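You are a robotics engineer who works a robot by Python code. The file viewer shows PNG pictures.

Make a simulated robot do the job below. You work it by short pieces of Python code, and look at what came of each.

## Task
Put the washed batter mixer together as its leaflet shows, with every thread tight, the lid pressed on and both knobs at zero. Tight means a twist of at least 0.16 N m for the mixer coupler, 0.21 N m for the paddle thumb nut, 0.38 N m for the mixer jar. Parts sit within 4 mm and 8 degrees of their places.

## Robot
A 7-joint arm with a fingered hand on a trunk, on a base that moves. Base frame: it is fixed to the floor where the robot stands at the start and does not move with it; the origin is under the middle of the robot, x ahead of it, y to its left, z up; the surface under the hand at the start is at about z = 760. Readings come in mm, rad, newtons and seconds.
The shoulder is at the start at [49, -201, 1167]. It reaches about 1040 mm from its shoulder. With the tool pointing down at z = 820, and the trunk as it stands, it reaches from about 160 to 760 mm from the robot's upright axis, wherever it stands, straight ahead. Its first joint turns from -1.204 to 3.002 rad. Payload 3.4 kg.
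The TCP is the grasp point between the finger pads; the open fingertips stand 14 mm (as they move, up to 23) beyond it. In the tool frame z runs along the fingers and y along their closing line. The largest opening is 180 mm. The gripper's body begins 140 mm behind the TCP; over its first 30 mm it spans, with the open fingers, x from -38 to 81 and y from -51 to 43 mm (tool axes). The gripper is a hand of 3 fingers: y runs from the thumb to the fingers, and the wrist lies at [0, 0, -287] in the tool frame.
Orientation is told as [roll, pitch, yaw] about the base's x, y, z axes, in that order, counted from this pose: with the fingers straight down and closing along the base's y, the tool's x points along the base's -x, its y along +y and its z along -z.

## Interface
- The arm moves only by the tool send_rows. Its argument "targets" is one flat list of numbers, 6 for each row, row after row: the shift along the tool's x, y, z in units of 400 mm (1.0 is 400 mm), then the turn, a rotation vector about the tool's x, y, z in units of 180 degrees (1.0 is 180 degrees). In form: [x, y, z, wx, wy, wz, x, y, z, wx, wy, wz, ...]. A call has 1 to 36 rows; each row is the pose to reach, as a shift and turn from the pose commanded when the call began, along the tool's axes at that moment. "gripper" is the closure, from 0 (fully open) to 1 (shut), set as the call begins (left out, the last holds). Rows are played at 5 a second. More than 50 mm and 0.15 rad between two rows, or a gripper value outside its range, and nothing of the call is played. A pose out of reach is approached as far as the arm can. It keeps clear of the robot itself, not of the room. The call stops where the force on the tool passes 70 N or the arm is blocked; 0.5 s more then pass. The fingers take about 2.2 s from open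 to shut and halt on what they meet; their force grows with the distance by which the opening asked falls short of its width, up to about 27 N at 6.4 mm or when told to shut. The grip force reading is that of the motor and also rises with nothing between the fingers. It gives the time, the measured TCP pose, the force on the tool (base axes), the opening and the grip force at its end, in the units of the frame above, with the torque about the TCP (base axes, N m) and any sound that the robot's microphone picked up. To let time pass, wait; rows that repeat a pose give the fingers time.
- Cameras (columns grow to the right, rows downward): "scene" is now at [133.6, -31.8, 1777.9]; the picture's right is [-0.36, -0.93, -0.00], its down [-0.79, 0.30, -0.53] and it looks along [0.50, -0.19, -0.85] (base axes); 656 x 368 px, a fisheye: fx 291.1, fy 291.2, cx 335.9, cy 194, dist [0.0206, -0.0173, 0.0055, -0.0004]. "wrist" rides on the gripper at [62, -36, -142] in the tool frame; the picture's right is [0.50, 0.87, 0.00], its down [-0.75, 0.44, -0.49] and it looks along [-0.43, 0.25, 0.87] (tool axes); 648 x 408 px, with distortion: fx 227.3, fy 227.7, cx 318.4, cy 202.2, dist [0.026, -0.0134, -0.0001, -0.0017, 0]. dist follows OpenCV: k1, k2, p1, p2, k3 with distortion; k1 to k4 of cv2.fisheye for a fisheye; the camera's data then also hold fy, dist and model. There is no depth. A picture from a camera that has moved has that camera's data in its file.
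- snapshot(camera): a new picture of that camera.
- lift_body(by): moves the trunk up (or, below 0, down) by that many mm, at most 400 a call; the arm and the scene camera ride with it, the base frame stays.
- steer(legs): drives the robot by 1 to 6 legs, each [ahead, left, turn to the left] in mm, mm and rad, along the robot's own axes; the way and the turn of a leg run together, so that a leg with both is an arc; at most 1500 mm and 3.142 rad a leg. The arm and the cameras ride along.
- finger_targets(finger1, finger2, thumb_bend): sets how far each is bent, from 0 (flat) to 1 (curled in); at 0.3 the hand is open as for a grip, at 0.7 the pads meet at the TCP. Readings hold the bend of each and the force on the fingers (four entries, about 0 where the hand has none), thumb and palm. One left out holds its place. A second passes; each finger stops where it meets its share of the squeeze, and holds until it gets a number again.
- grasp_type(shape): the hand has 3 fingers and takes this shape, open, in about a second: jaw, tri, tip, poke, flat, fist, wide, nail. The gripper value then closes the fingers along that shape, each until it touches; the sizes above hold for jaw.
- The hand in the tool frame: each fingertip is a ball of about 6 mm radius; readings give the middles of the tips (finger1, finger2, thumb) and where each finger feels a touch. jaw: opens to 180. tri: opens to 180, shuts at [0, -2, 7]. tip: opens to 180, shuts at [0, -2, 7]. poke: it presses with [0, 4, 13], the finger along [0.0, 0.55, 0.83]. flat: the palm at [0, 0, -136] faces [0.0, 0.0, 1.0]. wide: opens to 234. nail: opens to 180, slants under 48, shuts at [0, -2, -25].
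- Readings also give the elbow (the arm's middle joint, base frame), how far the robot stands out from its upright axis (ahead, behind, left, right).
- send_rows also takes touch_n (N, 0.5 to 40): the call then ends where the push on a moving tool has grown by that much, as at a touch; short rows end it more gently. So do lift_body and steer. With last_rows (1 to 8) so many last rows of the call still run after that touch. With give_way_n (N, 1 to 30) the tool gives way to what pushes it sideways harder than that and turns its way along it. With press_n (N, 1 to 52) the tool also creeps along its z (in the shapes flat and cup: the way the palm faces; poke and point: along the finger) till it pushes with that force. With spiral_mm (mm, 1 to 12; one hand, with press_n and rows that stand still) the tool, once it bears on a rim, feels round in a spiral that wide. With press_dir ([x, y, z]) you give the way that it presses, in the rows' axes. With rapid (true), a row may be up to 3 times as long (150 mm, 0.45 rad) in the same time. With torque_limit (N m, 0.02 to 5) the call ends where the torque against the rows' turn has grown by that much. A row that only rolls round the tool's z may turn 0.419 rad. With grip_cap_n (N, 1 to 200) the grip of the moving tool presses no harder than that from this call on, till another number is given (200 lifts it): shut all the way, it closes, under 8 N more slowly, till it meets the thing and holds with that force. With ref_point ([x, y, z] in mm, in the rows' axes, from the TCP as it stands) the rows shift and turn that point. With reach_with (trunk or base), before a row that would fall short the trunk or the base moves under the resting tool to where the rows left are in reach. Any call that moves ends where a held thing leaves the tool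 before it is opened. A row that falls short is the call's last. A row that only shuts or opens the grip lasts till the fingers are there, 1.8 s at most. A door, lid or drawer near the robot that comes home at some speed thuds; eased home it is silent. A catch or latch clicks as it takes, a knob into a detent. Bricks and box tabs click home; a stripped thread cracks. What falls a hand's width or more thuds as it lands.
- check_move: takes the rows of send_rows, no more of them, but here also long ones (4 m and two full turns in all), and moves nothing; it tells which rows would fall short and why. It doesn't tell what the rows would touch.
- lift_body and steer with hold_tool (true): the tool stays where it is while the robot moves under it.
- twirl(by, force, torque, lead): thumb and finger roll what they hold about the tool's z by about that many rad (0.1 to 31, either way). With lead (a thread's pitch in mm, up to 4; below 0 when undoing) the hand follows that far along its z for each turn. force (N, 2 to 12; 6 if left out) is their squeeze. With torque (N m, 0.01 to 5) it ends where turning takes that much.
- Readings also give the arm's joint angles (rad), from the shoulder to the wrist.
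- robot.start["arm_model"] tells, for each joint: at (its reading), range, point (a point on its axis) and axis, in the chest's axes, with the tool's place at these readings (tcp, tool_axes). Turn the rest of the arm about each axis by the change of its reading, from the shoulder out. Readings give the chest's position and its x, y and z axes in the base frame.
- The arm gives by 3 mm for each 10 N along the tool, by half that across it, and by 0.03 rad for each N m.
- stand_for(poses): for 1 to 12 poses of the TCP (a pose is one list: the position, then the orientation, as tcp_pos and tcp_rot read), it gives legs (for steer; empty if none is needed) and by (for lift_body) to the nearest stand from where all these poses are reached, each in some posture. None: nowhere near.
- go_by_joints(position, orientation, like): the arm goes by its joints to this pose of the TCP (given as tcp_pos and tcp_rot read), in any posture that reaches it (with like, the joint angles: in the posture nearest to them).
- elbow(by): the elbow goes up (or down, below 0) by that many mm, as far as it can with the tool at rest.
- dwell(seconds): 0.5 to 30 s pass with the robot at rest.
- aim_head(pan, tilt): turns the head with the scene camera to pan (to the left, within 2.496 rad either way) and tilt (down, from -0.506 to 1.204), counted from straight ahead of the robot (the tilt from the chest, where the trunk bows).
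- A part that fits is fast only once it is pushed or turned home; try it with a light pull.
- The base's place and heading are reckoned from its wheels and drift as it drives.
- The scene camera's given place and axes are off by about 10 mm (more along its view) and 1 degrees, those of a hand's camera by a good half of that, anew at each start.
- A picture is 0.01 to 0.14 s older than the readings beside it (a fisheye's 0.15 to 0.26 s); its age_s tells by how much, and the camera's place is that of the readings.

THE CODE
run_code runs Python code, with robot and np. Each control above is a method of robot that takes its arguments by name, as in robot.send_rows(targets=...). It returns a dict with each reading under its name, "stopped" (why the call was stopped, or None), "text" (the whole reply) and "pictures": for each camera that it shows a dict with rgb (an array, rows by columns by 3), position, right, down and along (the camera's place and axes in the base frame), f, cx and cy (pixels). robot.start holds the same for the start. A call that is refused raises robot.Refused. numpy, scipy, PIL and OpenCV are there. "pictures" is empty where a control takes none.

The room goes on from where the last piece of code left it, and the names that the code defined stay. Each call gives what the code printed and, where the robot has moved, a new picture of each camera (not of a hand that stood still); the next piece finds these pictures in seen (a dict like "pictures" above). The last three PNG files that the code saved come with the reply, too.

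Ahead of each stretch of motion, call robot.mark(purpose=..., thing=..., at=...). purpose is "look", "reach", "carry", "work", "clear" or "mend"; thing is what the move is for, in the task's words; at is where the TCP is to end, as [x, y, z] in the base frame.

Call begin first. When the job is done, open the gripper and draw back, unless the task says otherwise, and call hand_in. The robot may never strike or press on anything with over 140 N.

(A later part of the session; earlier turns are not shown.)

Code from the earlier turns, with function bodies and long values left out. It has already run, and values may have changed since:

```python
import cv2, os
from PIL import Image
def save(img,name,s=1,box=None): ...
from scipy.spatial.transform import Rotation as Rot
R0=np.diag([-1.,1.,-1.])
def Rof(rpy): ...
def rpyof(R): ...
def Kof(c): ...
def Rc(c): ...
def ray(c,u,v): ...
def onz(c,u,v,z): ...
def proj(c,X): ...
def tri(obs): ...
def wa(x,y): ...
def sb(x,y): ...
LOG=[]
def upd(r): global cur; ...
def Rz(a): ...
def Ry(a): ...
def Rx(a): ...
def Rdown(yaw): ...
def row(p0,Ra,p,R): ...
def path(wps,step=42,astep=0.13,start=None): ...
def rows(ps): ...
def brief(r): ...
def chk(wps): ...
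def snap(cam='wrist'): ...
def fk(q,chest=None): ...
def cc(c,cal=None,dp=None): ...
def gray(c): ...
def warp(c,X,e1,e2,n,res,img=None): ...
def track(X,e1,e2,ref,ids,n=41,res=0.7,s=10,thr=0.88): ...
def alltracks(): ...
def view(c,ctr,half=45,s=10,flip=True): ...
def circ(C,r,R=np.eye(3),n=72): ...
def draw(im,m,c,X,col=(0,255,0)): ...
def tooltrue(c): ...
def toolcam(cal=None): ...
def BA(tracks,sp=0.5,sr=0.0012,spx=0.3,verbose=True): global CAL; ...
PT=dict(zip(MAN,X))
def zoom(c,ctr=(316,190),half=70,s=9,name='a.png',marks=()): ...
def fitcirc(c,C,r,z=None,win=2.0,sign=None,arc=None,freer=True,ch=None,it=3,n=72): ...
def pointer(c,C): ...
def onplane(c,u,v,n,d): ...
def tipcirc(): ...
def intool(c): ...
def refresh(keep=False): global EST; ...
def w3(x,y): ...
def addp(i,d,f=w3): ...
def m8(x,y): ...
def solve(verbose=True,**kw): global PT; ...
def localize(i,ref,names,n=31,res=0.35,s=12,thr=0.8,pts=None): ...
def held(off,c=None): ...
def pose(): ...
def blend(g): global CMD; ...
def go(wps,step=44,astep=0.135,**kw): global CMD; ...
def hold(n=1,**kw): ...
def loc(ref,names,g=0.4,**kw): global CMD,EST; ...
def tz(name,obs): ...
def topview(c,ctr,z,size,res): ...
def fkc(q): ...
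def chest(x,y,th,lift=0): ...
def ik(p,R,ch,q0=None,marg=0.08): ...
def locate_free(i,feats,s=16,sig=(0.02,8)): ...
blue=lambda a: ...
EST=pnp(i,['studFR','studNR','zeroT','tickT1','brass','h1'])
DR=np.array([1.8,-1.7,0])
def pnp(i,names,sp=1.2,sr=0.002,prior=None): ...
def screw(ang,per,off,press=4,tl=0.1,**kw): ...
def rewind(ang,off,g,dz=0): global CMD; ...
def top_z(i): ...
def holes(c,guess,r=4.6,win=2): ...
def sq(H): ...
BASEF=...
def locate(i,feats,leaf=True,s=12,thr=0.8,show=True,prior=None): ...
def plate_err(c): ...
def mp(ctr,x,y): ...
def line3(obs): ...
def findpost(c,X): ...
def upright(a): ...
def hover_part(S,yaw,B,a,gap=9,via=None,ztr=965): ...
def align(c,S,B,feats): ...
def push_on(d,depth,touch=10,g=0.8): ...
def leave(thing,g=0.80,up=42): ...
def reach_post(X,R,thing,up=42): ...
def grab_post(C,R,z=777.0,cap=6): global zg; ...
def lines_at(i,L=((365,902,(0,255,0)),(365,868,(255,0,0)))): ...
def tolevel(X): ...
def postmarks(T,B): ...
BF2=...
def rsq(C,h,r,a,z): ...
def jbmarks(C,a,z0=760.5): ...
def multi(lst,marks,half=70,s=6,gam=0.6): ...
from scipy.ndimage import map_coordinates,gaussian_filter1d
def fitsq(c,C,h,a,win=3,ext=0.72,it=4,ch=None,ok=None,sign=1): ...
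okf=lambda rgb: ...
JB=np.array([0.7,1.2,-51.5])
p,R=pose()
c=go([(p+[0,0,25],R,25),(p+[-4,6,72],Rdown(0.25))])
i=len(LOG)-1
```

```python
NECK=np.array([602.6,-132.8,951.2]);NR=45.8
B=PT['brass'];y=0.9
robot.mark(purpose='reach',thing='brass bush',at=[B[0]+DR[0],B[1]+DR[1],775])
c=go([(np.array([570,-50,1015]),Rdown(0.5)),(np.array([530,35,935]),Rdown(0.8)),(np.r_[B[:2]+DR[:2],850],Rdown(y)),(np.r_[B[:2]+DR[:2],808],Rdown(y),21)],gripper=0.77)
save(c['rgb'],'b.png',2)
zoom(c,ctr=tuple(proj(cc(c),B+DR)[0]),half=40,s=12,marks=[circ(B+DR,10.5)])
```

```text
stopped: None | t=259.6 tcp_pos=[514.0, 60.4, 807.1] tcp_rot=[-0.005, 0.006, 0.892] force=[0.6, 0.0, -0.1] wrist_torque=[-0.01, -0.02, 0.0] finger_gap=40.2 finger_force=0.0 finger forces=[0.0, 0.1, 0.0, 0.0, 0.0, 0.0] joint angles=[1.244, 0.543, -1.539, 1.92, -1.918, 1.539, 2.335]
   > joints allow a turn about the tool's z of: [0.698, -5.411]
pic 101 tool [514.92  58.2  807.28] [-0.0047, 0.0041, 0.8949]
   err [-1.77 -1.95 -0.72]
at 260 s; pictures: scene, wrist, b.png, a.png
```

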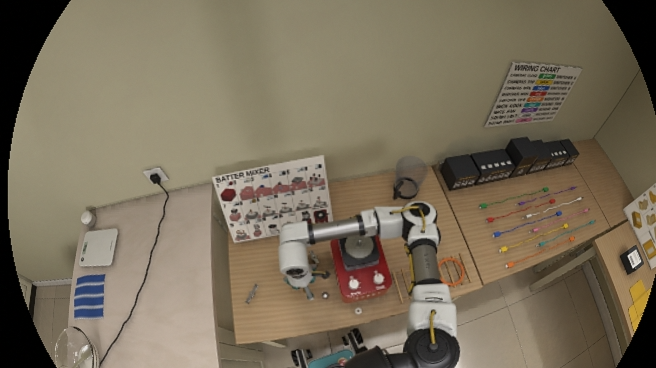

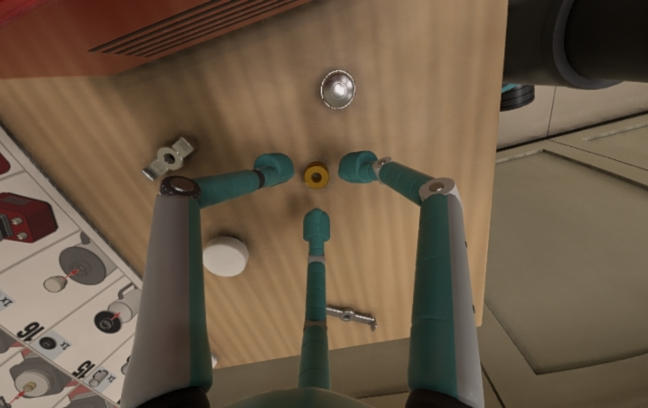

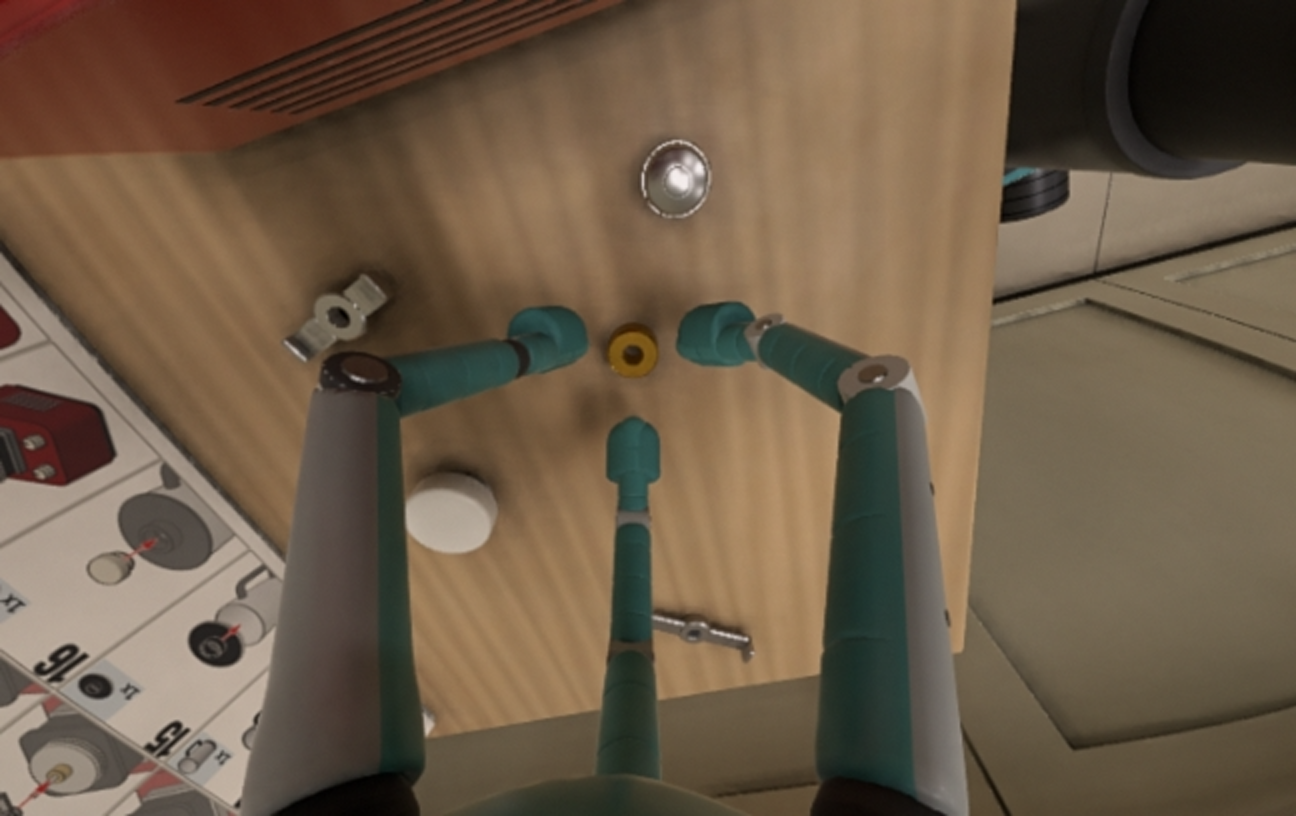

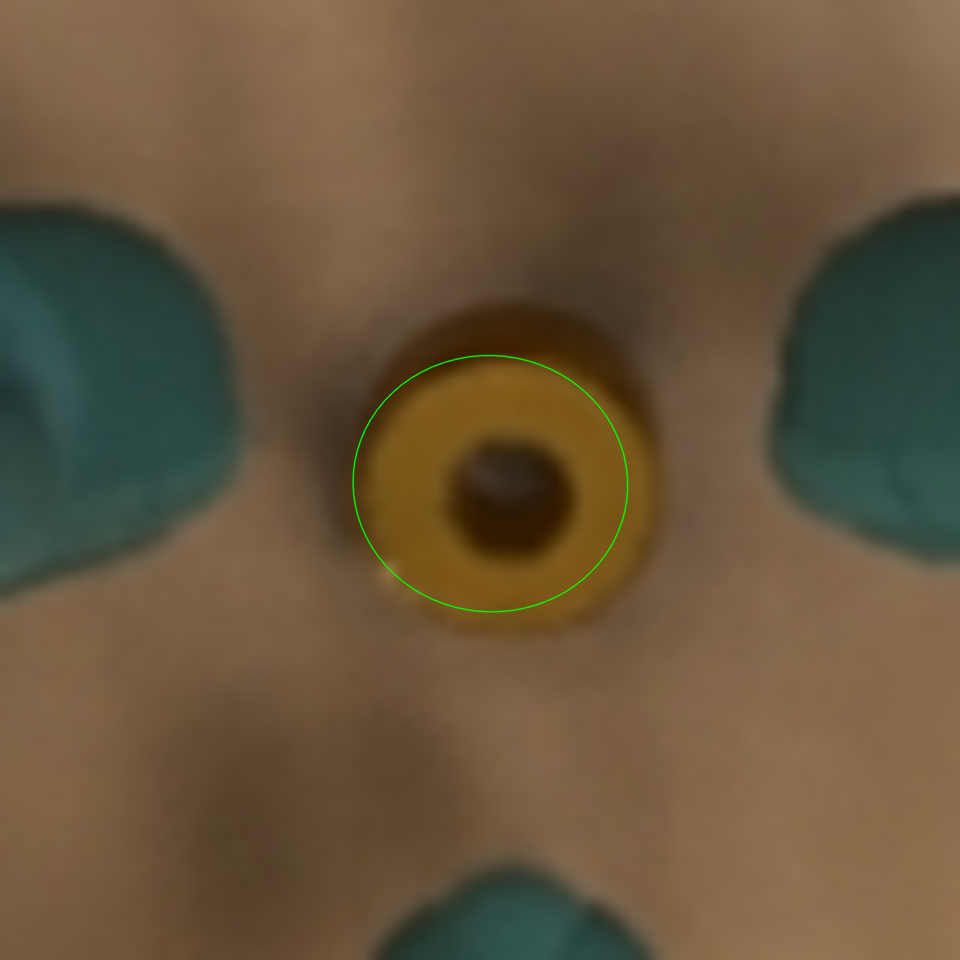

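```python
yel=lambda r:r[...,0]+r[...,1]*0.5-1.5*r[...,2]
Cb,rb,e=fitcirc(c,[515.3,61.5,771.7],4.8,win=2.5,sign=1,ch=yel);print(Cb,rb,e)
print(fitcirc(c,Cb,11,win=2,sign=-1,ch=yel))
p,R=pose();d=Cb-EST[0]
print(p,d)
c=go([(p+[d[0],d[1],-20],R,10),(p+[d[0],d[1],775.2-EST[0][2]],R,5)],touch_n=3)
Cb,rb,e=fitcirc(c,Cb,4.8,win=2.5,sign=1,ch=yel);print(Cb,rb,e,tolevel(Cb));tipcirc()
zoom(c,half=50,s=10,marks=[circ(Cb,11)])
```

```text
[515.42  61.47 771.7 ] 4.670473864934935 0.11668333015565627
(array([515.54,  61.52, 771.7 ]), np.float64(11.310700621286173), np.float64(0.1087473415472896))
[516.07  59.46 807.75] [  0.51   3.27 -35.58]
stopped: None | t=261.5 tcp_pos=[516.8, 59.9, 775.7] tcp_rot=[-0.005, 0.006, 0.892] force=[-0.6, 0.2, -0.1] wrist_torque=[0.03, -0.02, -0.01] finger_gap=40.2 finger_force=0.1 finger forces=[0.0, 0.6, 0.1, 0.0, 0.0, 0.0] joint angles=[1.201, 0.532, -1.564, 1.876, -1.969, 1.496, 2.314]
   > touch: [-, [-23.2, 14.4, 15.3], -]
   > joints allow a turn about the tool's z of: [1.047, -5.411]
pic 102 tool [517.33  60.39 775.76] [-0.003, 0.0053, 0.8933]
   err [ 0.75 -2.35  0.1 ]
[516.32  61.45 771.7 ] 4.746230313652462 0.11658287985776913 [ 0.22  1.47 -4.06]
tips [[22.4, 13.0, 7.0], [-22.4, 12.8, 6.8], [0.3, -27.4, 5.9]] centre [ 0.06 -1.03] r 26.3758527014338
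at 262 s; pictures: scene, wrist, a.png
```

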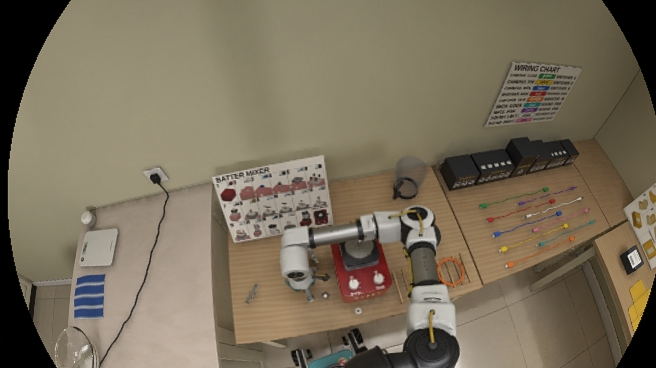

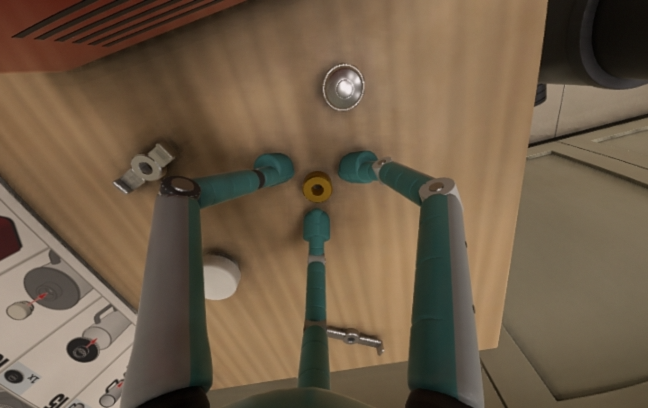

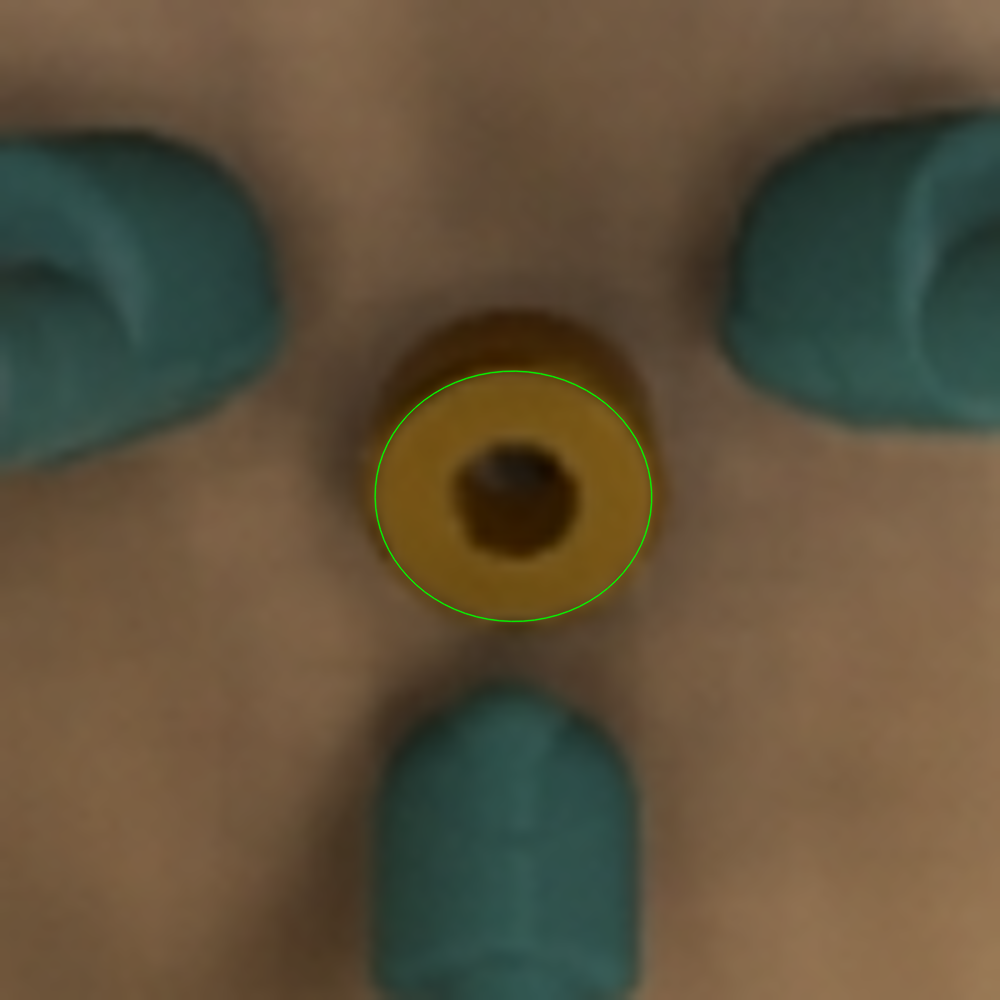

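```python
c=hold(3,gripper=1,grip_cap_n=6)
ct=intool(c);tipcirc()
Hb,rb,e=fitcirc(ct,[0,1,-4],4.8,win=3,sign=1,ch=yel);print(Hb,rb,e)
zoom(ct,half=50,s=10,marks=[circ(Hb,11.3),circ(Hb-[0,0,11.2],11.3)])
```

```text
stopped: None | t=262.9 tcp_pos=[516.8, 60.0, 775.6] tcp_rot=[-0.005, 0.005, 0.892] force=[1.3, 0.4, 0.5] wrist_torque=[0.0, 0.01, 0.0] finger_gap=19.5 finger_force=5.9 finger forces=[5.2, 6.0, 0.1, 0.0, 5.4, 0.1] joint angles=[1.201, 0.532, -1.564, 1.876, -1.969, 1.496, 2.314]
   > mean force: [0.05, 0.04, 0.56]
   > touch: [[10.8, 6.9, 7.0], [-11.5, 6.2, 8.4], [0.7, -11.3, 6.8]]
   > joints allow a turn about the tool's z of: [1.047, -5.411]
pic 103 tool [517.34  60.55 775.59] [-0.0027, 0.0051, 0.893]
tips [[14.9, 9.5, 7.1], [-13.8, 9.1, 7.1], [-0.2, -15.0, 6.8]] centre [0.66 1.37] r 16.39552330425682
[ 0.06  1.41 -4.  ] 4.767779917788246 0.02478759958218108
at 263 s; pictures: scene, wrist, a.png
```

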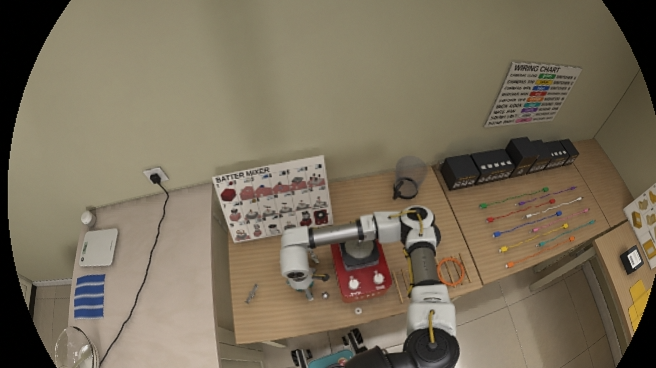

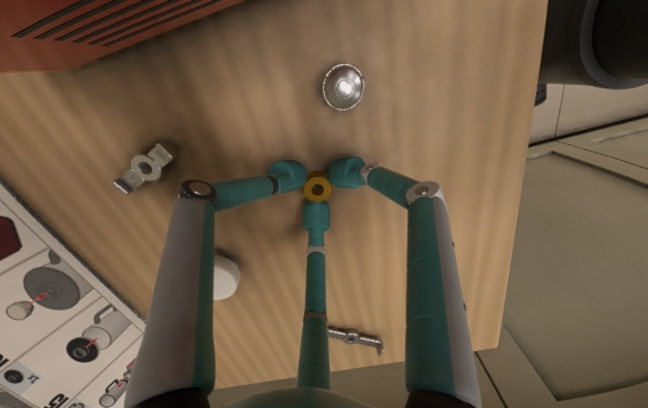

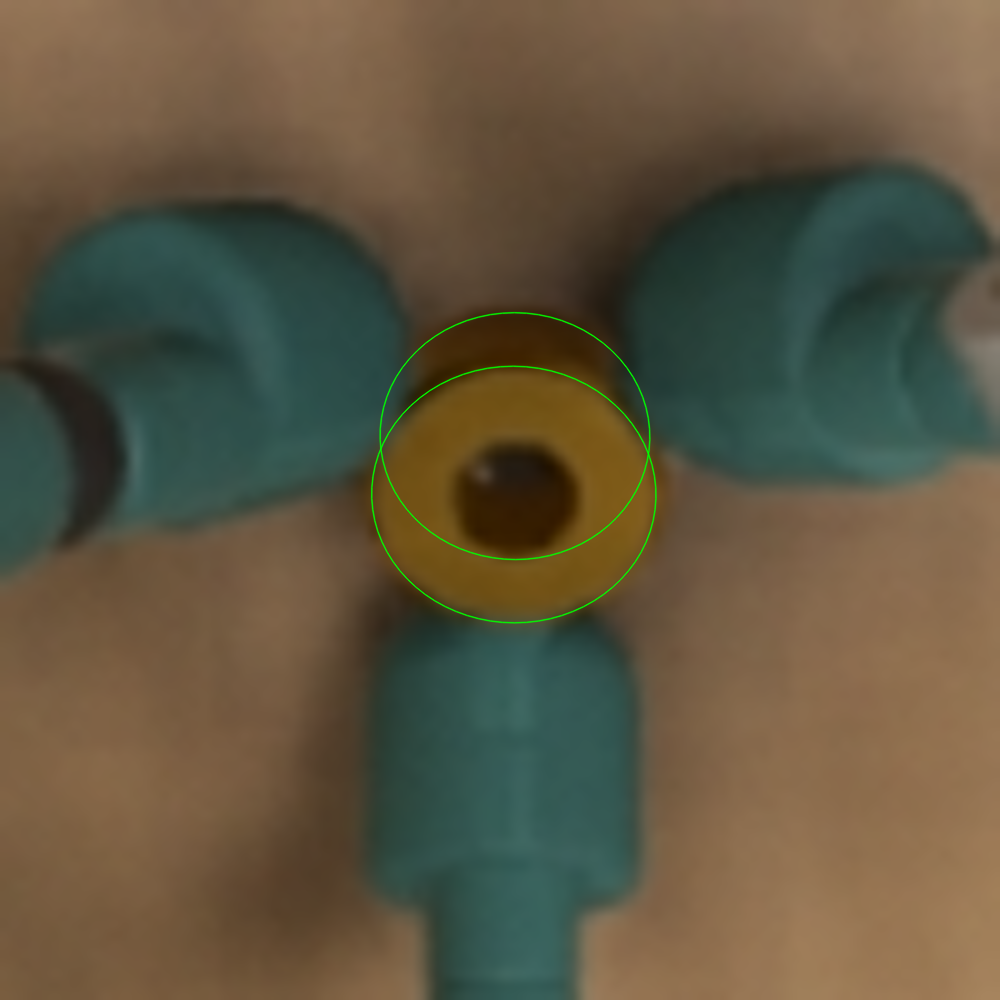

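```python
S=NECK+[0,0,44]
def multi2(lst,half=22,s=16,gam=1.0,lo=30,hi=170,name='a.png'):
    ims=[]
    for k,X,marks in lst:
        k=cc(k);k['rgb']=np.clip(((k['rgb'].astype(float)-lo)/(hi-lo)).clip(0,1)**gam*255,0,255).astype(np.uint8);im,m,_=view(k,proj(k,X)[0],half,s)
        for q in marks: draw(im,m,k,q)
        ims.append(im)
    while len(ims)%2: ims.append(ims[0]*0)
    Image.fromarray(np.vstack([np.hstack(ims[j:j+2]) for j in range(0,len(ims),2)])).save(name)
def shm(N): return [circ(N,4.5),circ(N+[0,0,44],4),circ(N+[0,0,30],4.5)]
N93=fitcirc(LOG[93],[847.8,-156.5,811.3],45.8)[0];N91=fitcirc(LOG[91],[847.5,-156,812],45.8)[0];N90=fitcirc(LOG[90],[848,-158,812],45.8,win=3)[0]
multi2([(LOG[97],NECK+[0,0,28],shm(NECK)),(LOG[100],NECK+[0,0,28],shm(NECK)),(LOG[93],N93+[0,0,28],shm(N93)),(LOG[90],N90+[0,0,28],shm(N90))],half=26,s=13)
```

```text
at 263 s; pictures: a.png
```

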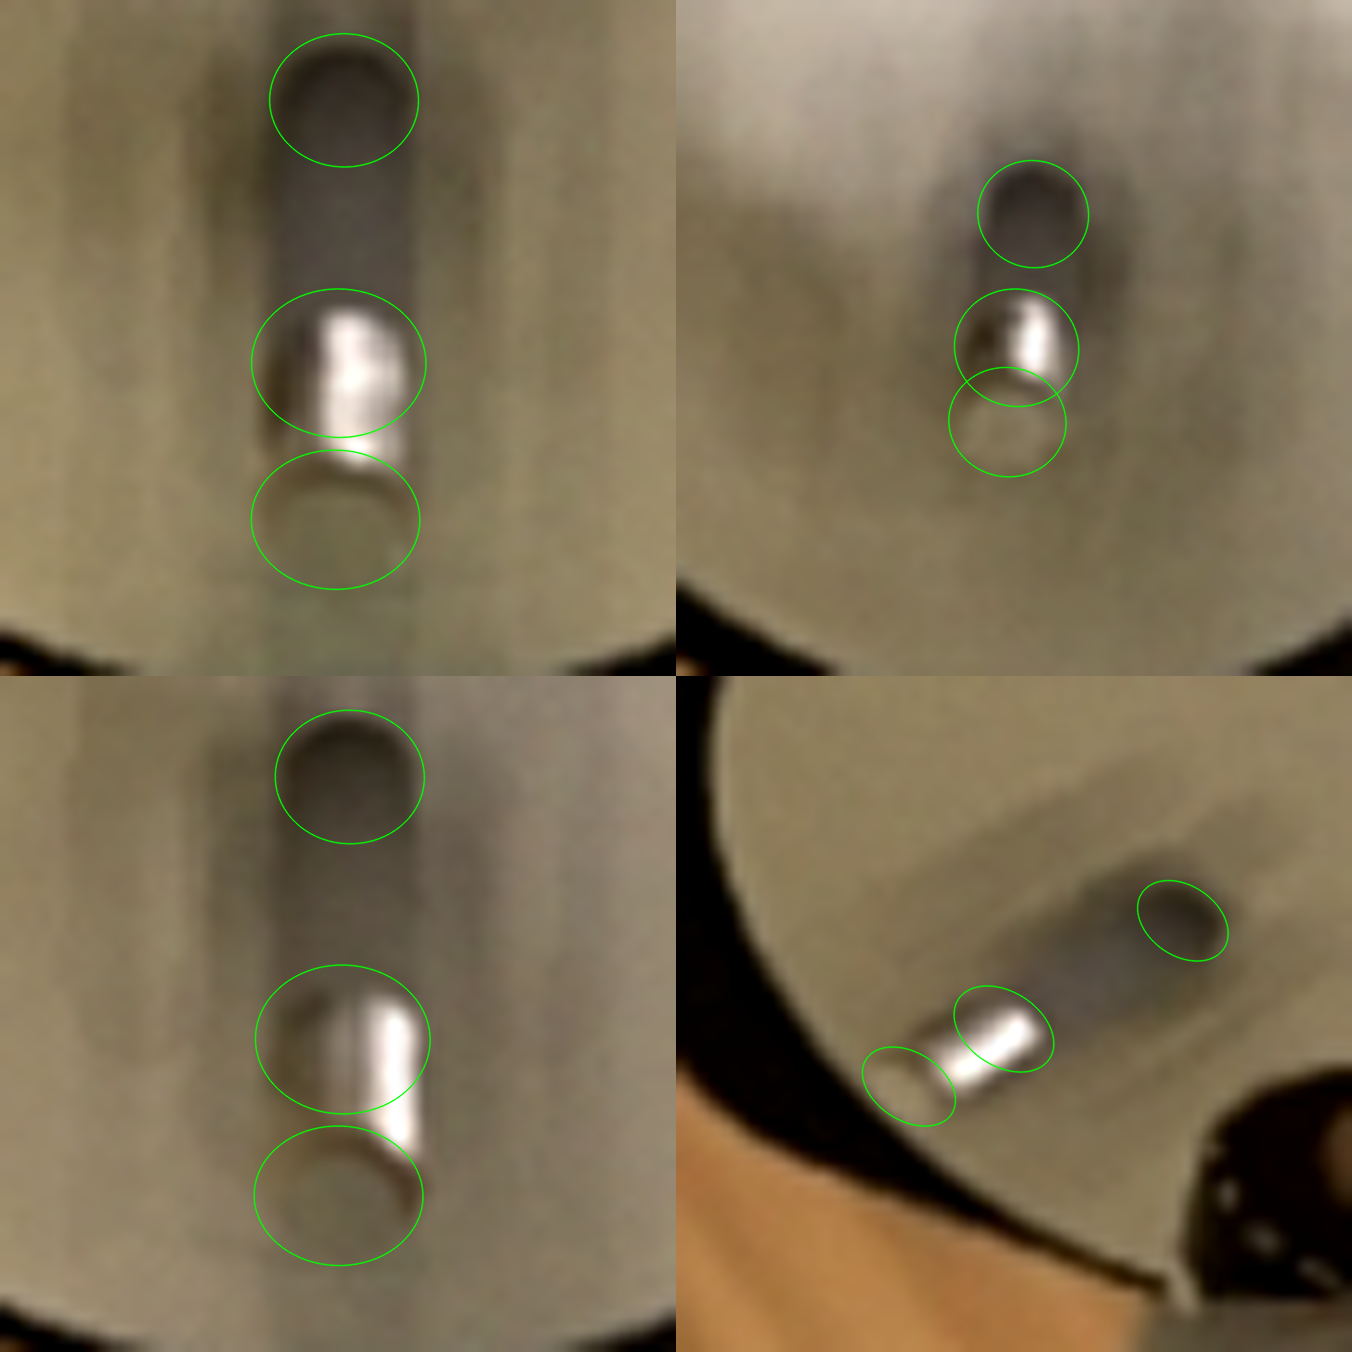

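```python
def neck(c,guess=None,win=4,NR_=None,show=True):
    "neck centre in this picture's own frame, by its rim with known radius"
    k=cc(c);C=np.array(NECK+(0 if 'dp' in c else DR) if guess is None else guess,float);R_=NR_ or NR
    g=gray(c);a=np.linspace(0,2*np.pi,180,endpoint=False)
    for it in range(4):
        w_=win if it<2 else 1.5;t=np.linspace(-w_,w_,41)
        P=np.stack([C[0]+np.outer(np.cos(a),R_+t),C[1]+np.outer(np.sin(a),R_+t),np.full((len(a),41),C[2])],-1)
        uv=proj(k,P.reshape(-1,3)).reshape(len(a),41,2)
        I=map_coordinates(g,[uv[...,1],uv[...,0]],order=3)
        rgb=np.stack([map_coordinates(c['rgb'][...,q].astype(float),[uv[...,1],uv[...,0]],order=1) for q in range(3)],-1)
        D=-gaussian_filter1d(I,2.5,axis=1,order=1,mode='nearest');j=D.argmax(1)
        ok=(j>0)&(j<40)&((rgb[...,1]-rgb[...,0]).max(1)<7)&(I[:,-1]<75)&(I[:,0]>I[:,-1]+20)
        A=np.c_[np.cos(a),np.sin(a),np.ones(len(a))][ok];e=t[j][ok];ww=np.ones(ok.sum())
        for q in range(8):
            s=np.linalg.lstsq(A*ww[:,None],e*ww,rcond=None)[0];res=e-A@s;ww=1/np.sqrt(1+(res/0.25)**2)
        C[:2]+=s[:2];C=k['position']+(C-k['position'])*R_/(R_+s[2])
    if show: print('neck',C,'n',ok.sum(),'res',np.median(abs(res)))
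    return C
for i in (96,97,100): neck(LOG[i])
SH=44.5
def to_shaft(Bo,yaw,gap=9,R=None,first=25,**kw):
    p,Rn=pose();R=Rdown(yaw) if R is None else R
    tg=NECK+DR+[0,0,SH+gap]-R@R0@np.array(Bo)
    sl=lambda f:Rot.from_rotvec(f*Rot.from_matrix(R@Rn.T).as_rotvec()).as_matrix()@Rn
    return [(p+[0,0,first],Rn,9),(np.r_[p[:2]+0.08*(tg-p)[:2],930],sl(0.3)),(np.r_[p[:2]+0.4*(tg-p)[:2],tg[2]],sl(0.7)),(np.r_[p[:2]+0.85*(tg-p)[:2],tg[2]+14],R),(tg+[0,0,7],R,18),(tg,R,7)]
Bb=np.array([0.0,1.35,-15.2])
robot.mark(purpose='carry',thing='brass bush',at=list(NECK+DR+[0,0,15]))
c=go(to_shaft(Bb,0.7,first=18))
N=neck(c);ct=intool(c);Hb,rb,e=fitcirc(ct,[0,1.4,-4],4.8,win=2,sign=1,ch=yel);print(Hb,rb,e)
print('bottom',held(Bb),'shaft top',N+[0,0,SH])
zoom(c,half=70,s=7,marks=[circ(N,NR),circ(N,4),circ(N+[0,0,SH],4),circ(held(Bb),11.3)])
```

```text
neck [ 602.65 -132.81  951.1 ] n 147 res 0.0752972224724806
neck [ 602.71 -132.73  951.12] n 147 res 0.07409360932083559
neck [ 602.46 -132.92  951.16] n 180 res 0.07876609609671148
stopped: None | t=266.4 tcp_pos=[606.4, -135.0, 1019.4] tcp_rot=[-0.004, 0.004, 0.703] force=[-0.4, 1.1, -0.6] wrist_torque=[-0.01, 0.0, -0.03] finger_gap=19.6 finger_force=6.0 finger forces=[5.5, 5.4, 0.1, 0.1, 5.3, 0.0] joint angles=[1.543, 1.077, -1.302, 2.007, -1.515, 1.782, 2.075]
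   > touch: [[11.6, 6.8, 6.7], [-9.8, 6.1, 6.8], [0.0, -11.7, 6.7]]
   > joints allow a turn about the tool's z of: [0.873, -5.061]
pic 104 tool [ 605.41 -135.07 1019.23] [-0.0023, 0.0031, 0.7017]
   err [ 0.14  0.47 -0.67]
neck [ 603.25 -134.47  950.38] n 123 res 0.07607361101788128
[-0.25  1.42 -4.  ] 4.791558512927742 0.09605568247212318
bottom [ 604.53 -134.09 1004.02] shaft top [ 603.25 -134.47  994.88]
at 266 s; pictures: scene, wrist, a.png
```

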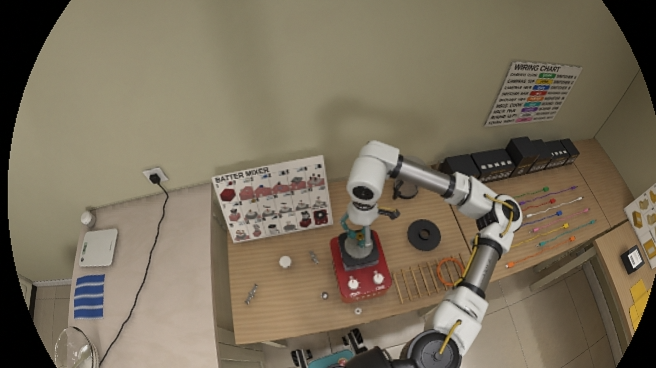

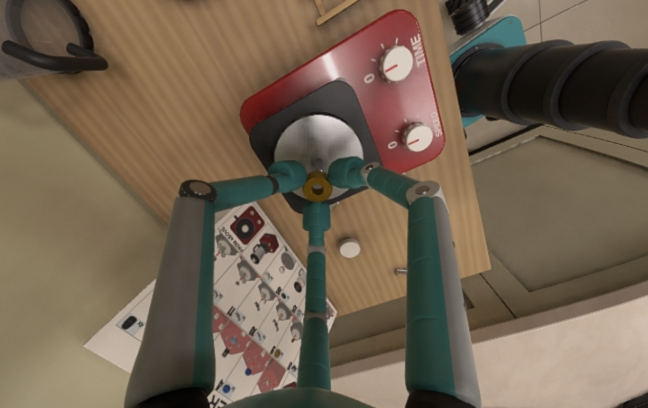

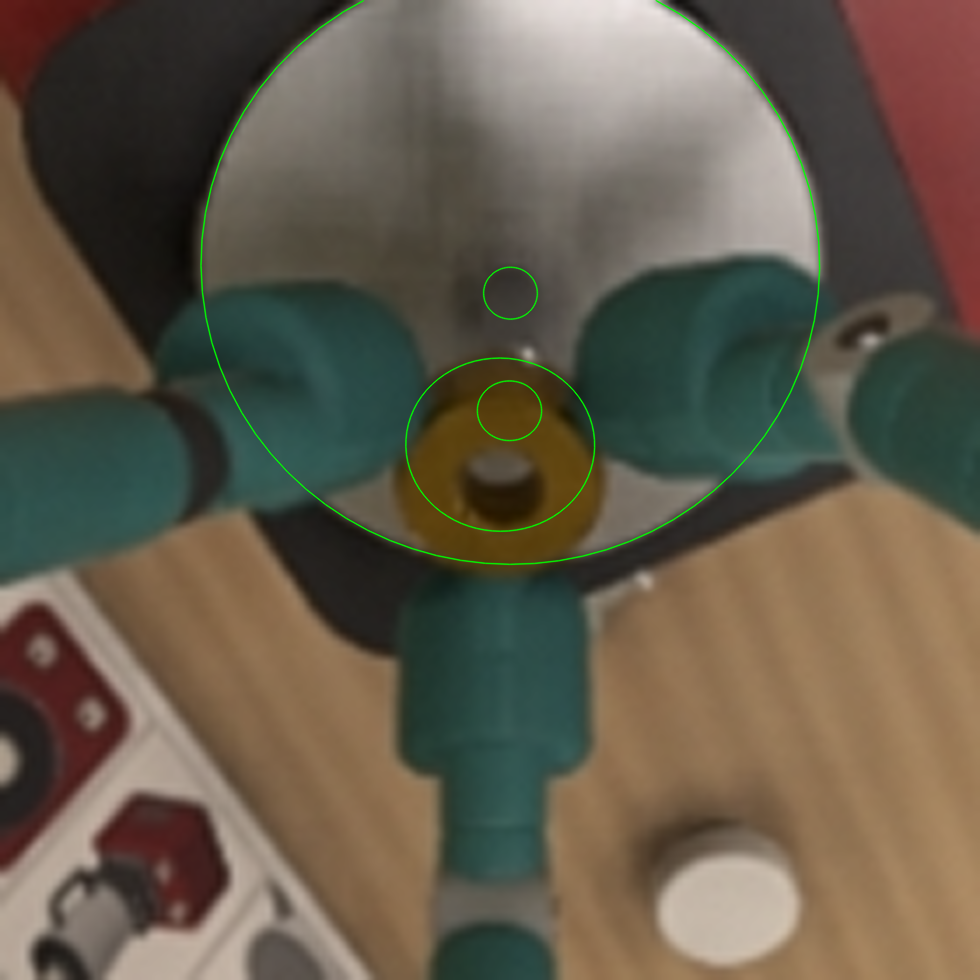

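```python
Bb=np.array([-0.2,1.4,-15.2]);d=N+[0,0,SH]-held(Bb);print(d)
p,R=pose();dd=np.r_[d[:2]*0.85,0]
c=go([(p+dd+[0,0,d[2]+4],R,5),(p+dd+[0,0,d[2]-6],R,3),(p+dd+[0,0,d[2]-SH-3],R,5)],touch_n=4)
N=neck(c);ct=intool(c);Hb,rb,e=fitcirc(ct,[0,1.4,-4],4.8,win=2,sign=1,ch=yel);print(Hb,rb,e)
print('bottom',held(Bb),'neck',N)
zoom(c,half=70,s=7,marks=[circ(N,NR),circ(N+[0,0,SH],4),circ(held(Bb),11.3)])
```

```text
[-1.09 -0.29 -9.15]
stopped: stopped in row 15: the force on the tool changed by as much as was asked; the commanded pose now lies on the row's line, as far along as the tool got | t=270.2 tcp_pos=[603.5, -136.2, 966.4] tcp_rot=[-0.006, 0.004, 0.703] force=[-0.4, -0.3, 1.1] wrist_torque=[0.04, 0.02, 0.02] finger_gap=20.2 finger_force=5.6 finger forces=[5.6, 6.6, 0.0, 0.1, 5.4, 0.1] joint angles=[1.477, 1.096, -1.368, 2.03, -1.593, 1.679, 2.072]
   > touch: [[11.4, 6.0, 6.4], [-9.6, 5.7, 8.8], [-0.7, -11.3, 7.1]]
   > joints allow a turn about the tool's z of: [0.873, -5.061]
   > stopped in row 15: the force on the tool changed by as much as was asked; the commanded pose now lies on the row's line, as far along as the tool got
pic 105 tool [ 604.44 -135.03  966.4 ] [-0.002, 0.0037, 0.7043]
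   err [0.05 0.58 3.38]
neck [ 604.1  -134.06  951.3 ] n 134 res 0.07229416315610426
[ 0.42  1.39 -4.  ] 5.250057991018024 0.18244941113585195
bottom [ 603.36 -134.15  951.2 ] neck [ 604.1  -134.06  951.3 ]
at 270 s; pictures: scene, wrist, a.png
```

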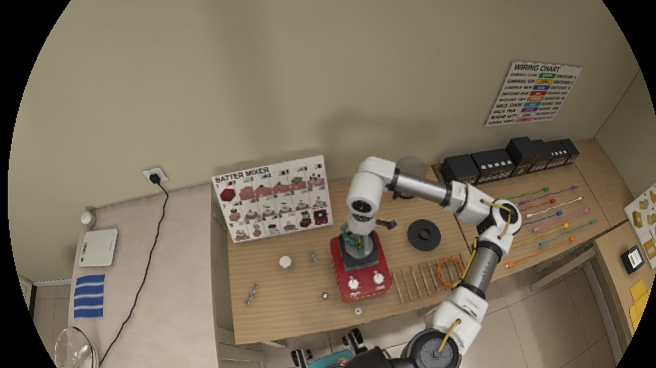

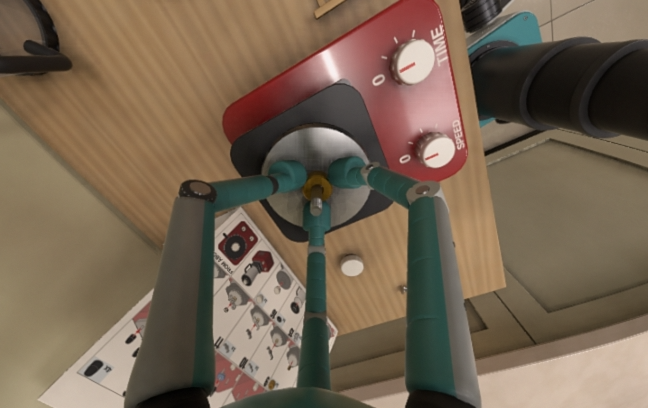

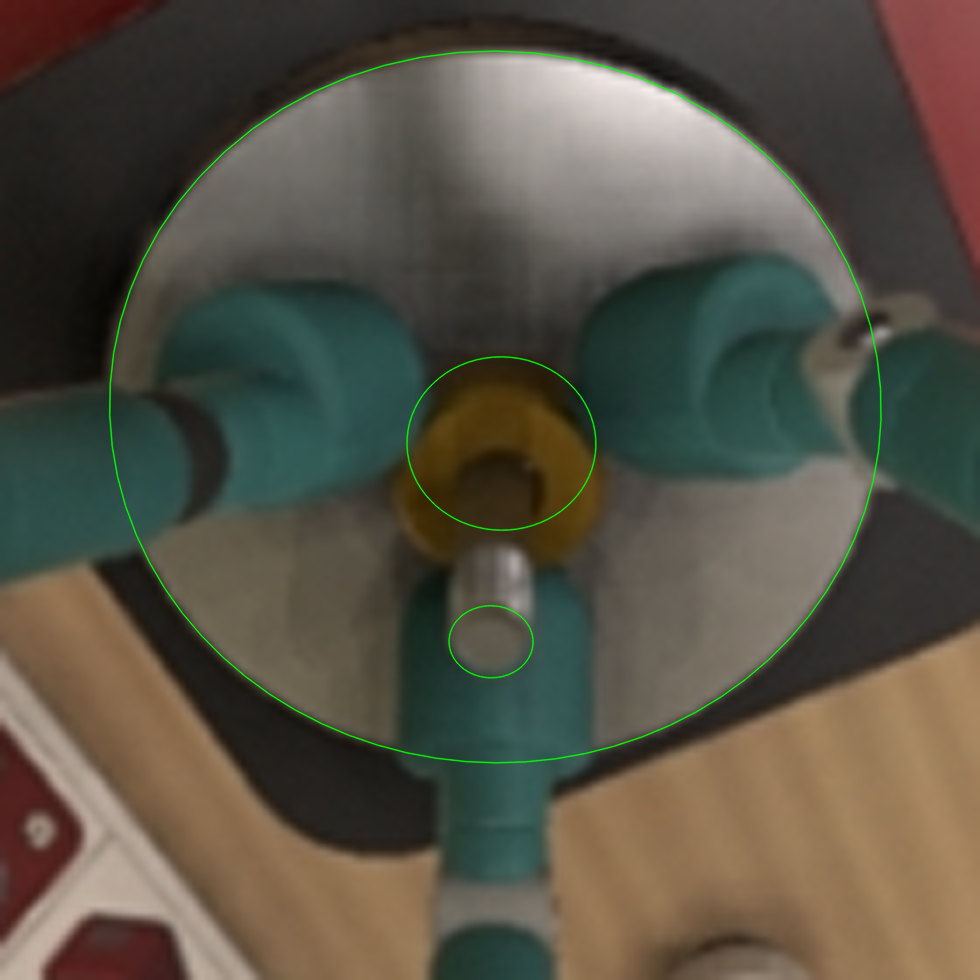

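```python
def best(X,n=6,size=1):
    o=[]
    for i,c in enumerate(LOG):
        if c.get('cam')!='wrist': continue
        k=cc(c);v=np.array(X)-k['position'];d=np.linalg.norm(v)
        if v@k['along']<=0.3*d: continue
        u=proj(k,np.array(X,float))[0]
        if 10<u[0]<638 and 10<u[1]<398: o.append((round(d),i,u.round().tolist()))
    return sorted(o)[:n]
print(best(PT['padL'],12));print(best(PT['padS'],12))
print(best([820,150,880],14))
```

```text
[(170, 72, [288.0, 31.0]), (170, 73, [289.0, 32.0]), (207, 64, [153.0, 120.0]), (207, 65, [153.0, 120.0]), (207, 66, [153.0, 120.0]), (207, 67, [153.0, 120.0]), (213, 71, [298.0, 35.0]), (222, 34, [214.0, 204.0]), (222, 35, [213.0, 204.0]), (236, 16, [52.0, 59.0]), (236, 17, [53.0, 60.0]), (239, 85, [482.0, 203.0])]
[(221, 102, [148.0, 169.0]), (221, 103, [148.0, 169.0]), (245, 34, [572.0, 90.0]), (245, 35, [572.0, 90.0]), (248, 101, [170.0, 159.0]), (277, 33, [520.0, 82.0]), (305, 26, [383.0, 176.0]), (305, 27, [317.0, 201.0]), (310, 7, [156.0, 282.0]), (312, 25, [571.0, 96.0]), (314, 28, [623.0, 71.0]), (325, 30, [183.0, 173.0])]
[(282, 4, [404.0, 187.0]), (304, 2, [260.0, 163.0]), (378, 30, [119.0, 155.0]), (378, 31, [119.0, 155.0]), (393, 53, [92.0, 25.0]), (396, 22, [284.0, 302.0]), (411, 91, [367.0, 394.0]), (433, 37, [625.0, 244.0]), (444, 36, [608.0, 237.0]), (467, 44, [445.0, 355.0]), (467, 45, [445.0, 355.0]), (473, 39, [425.0, 359.0]), (473, 40, [425.0, 361.0]), (474, 48, [390.0, 369.0])]
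at 270 s; pictures: none, as the robot has not moved
```

```python
L=PT['padL'];Sx=PT['padS']
multi2([(LOG[72],L+DR,[]),(LOG[65],L+DR,[]),(LOG[34],L+DR,[]),(LOG[85],L+DR,[])],half=70,s=5,lo=0,hi=220)
multi2([(LOG[102],Sx+DR,[]),(LOG[34],Sx+DR,[]),(LOG[26],Sx+DR,[]),(LOG[27],Sx+DR,[])],half=40,s=9,lo=0,hi=220,name='b.png')
def rect(i,O,e1,e2,w,h,res,name=None):
    k=cc(LOG[i]);u,v=np.meshgrid(np.arange(0,w,res),np.arange(0,h,res));P=O+u[...,None]*e1+v[...,None]*e2
    uv=proj(k,P.reshape(-1,3)).reshape(*u.shape,2).astype(np.float32)
    im=cv2.remap(LOG[i]['rgb'],uv[...,0],uv[...,1],cv2.INTER_CUBIC)
    if name: Image.fromarray(im).save(name)
    return im
e1=PT['TR']-PT['TL'];e1/=np.linalg.norm(e1);e2=PT['BL']-PT['TL'];e2/=np.linalg.norm(e2)
Image.fromarray(np.vstack([rect(4,PT['TL']+e2*105,e1,e2,422,195,0.27),rect(2,PT['TL']+e2*105,e1,e2,422,195,0.27)])).save('c.png')
```

```text
at 270 s; pictures: a.png, b.png, c.png
```

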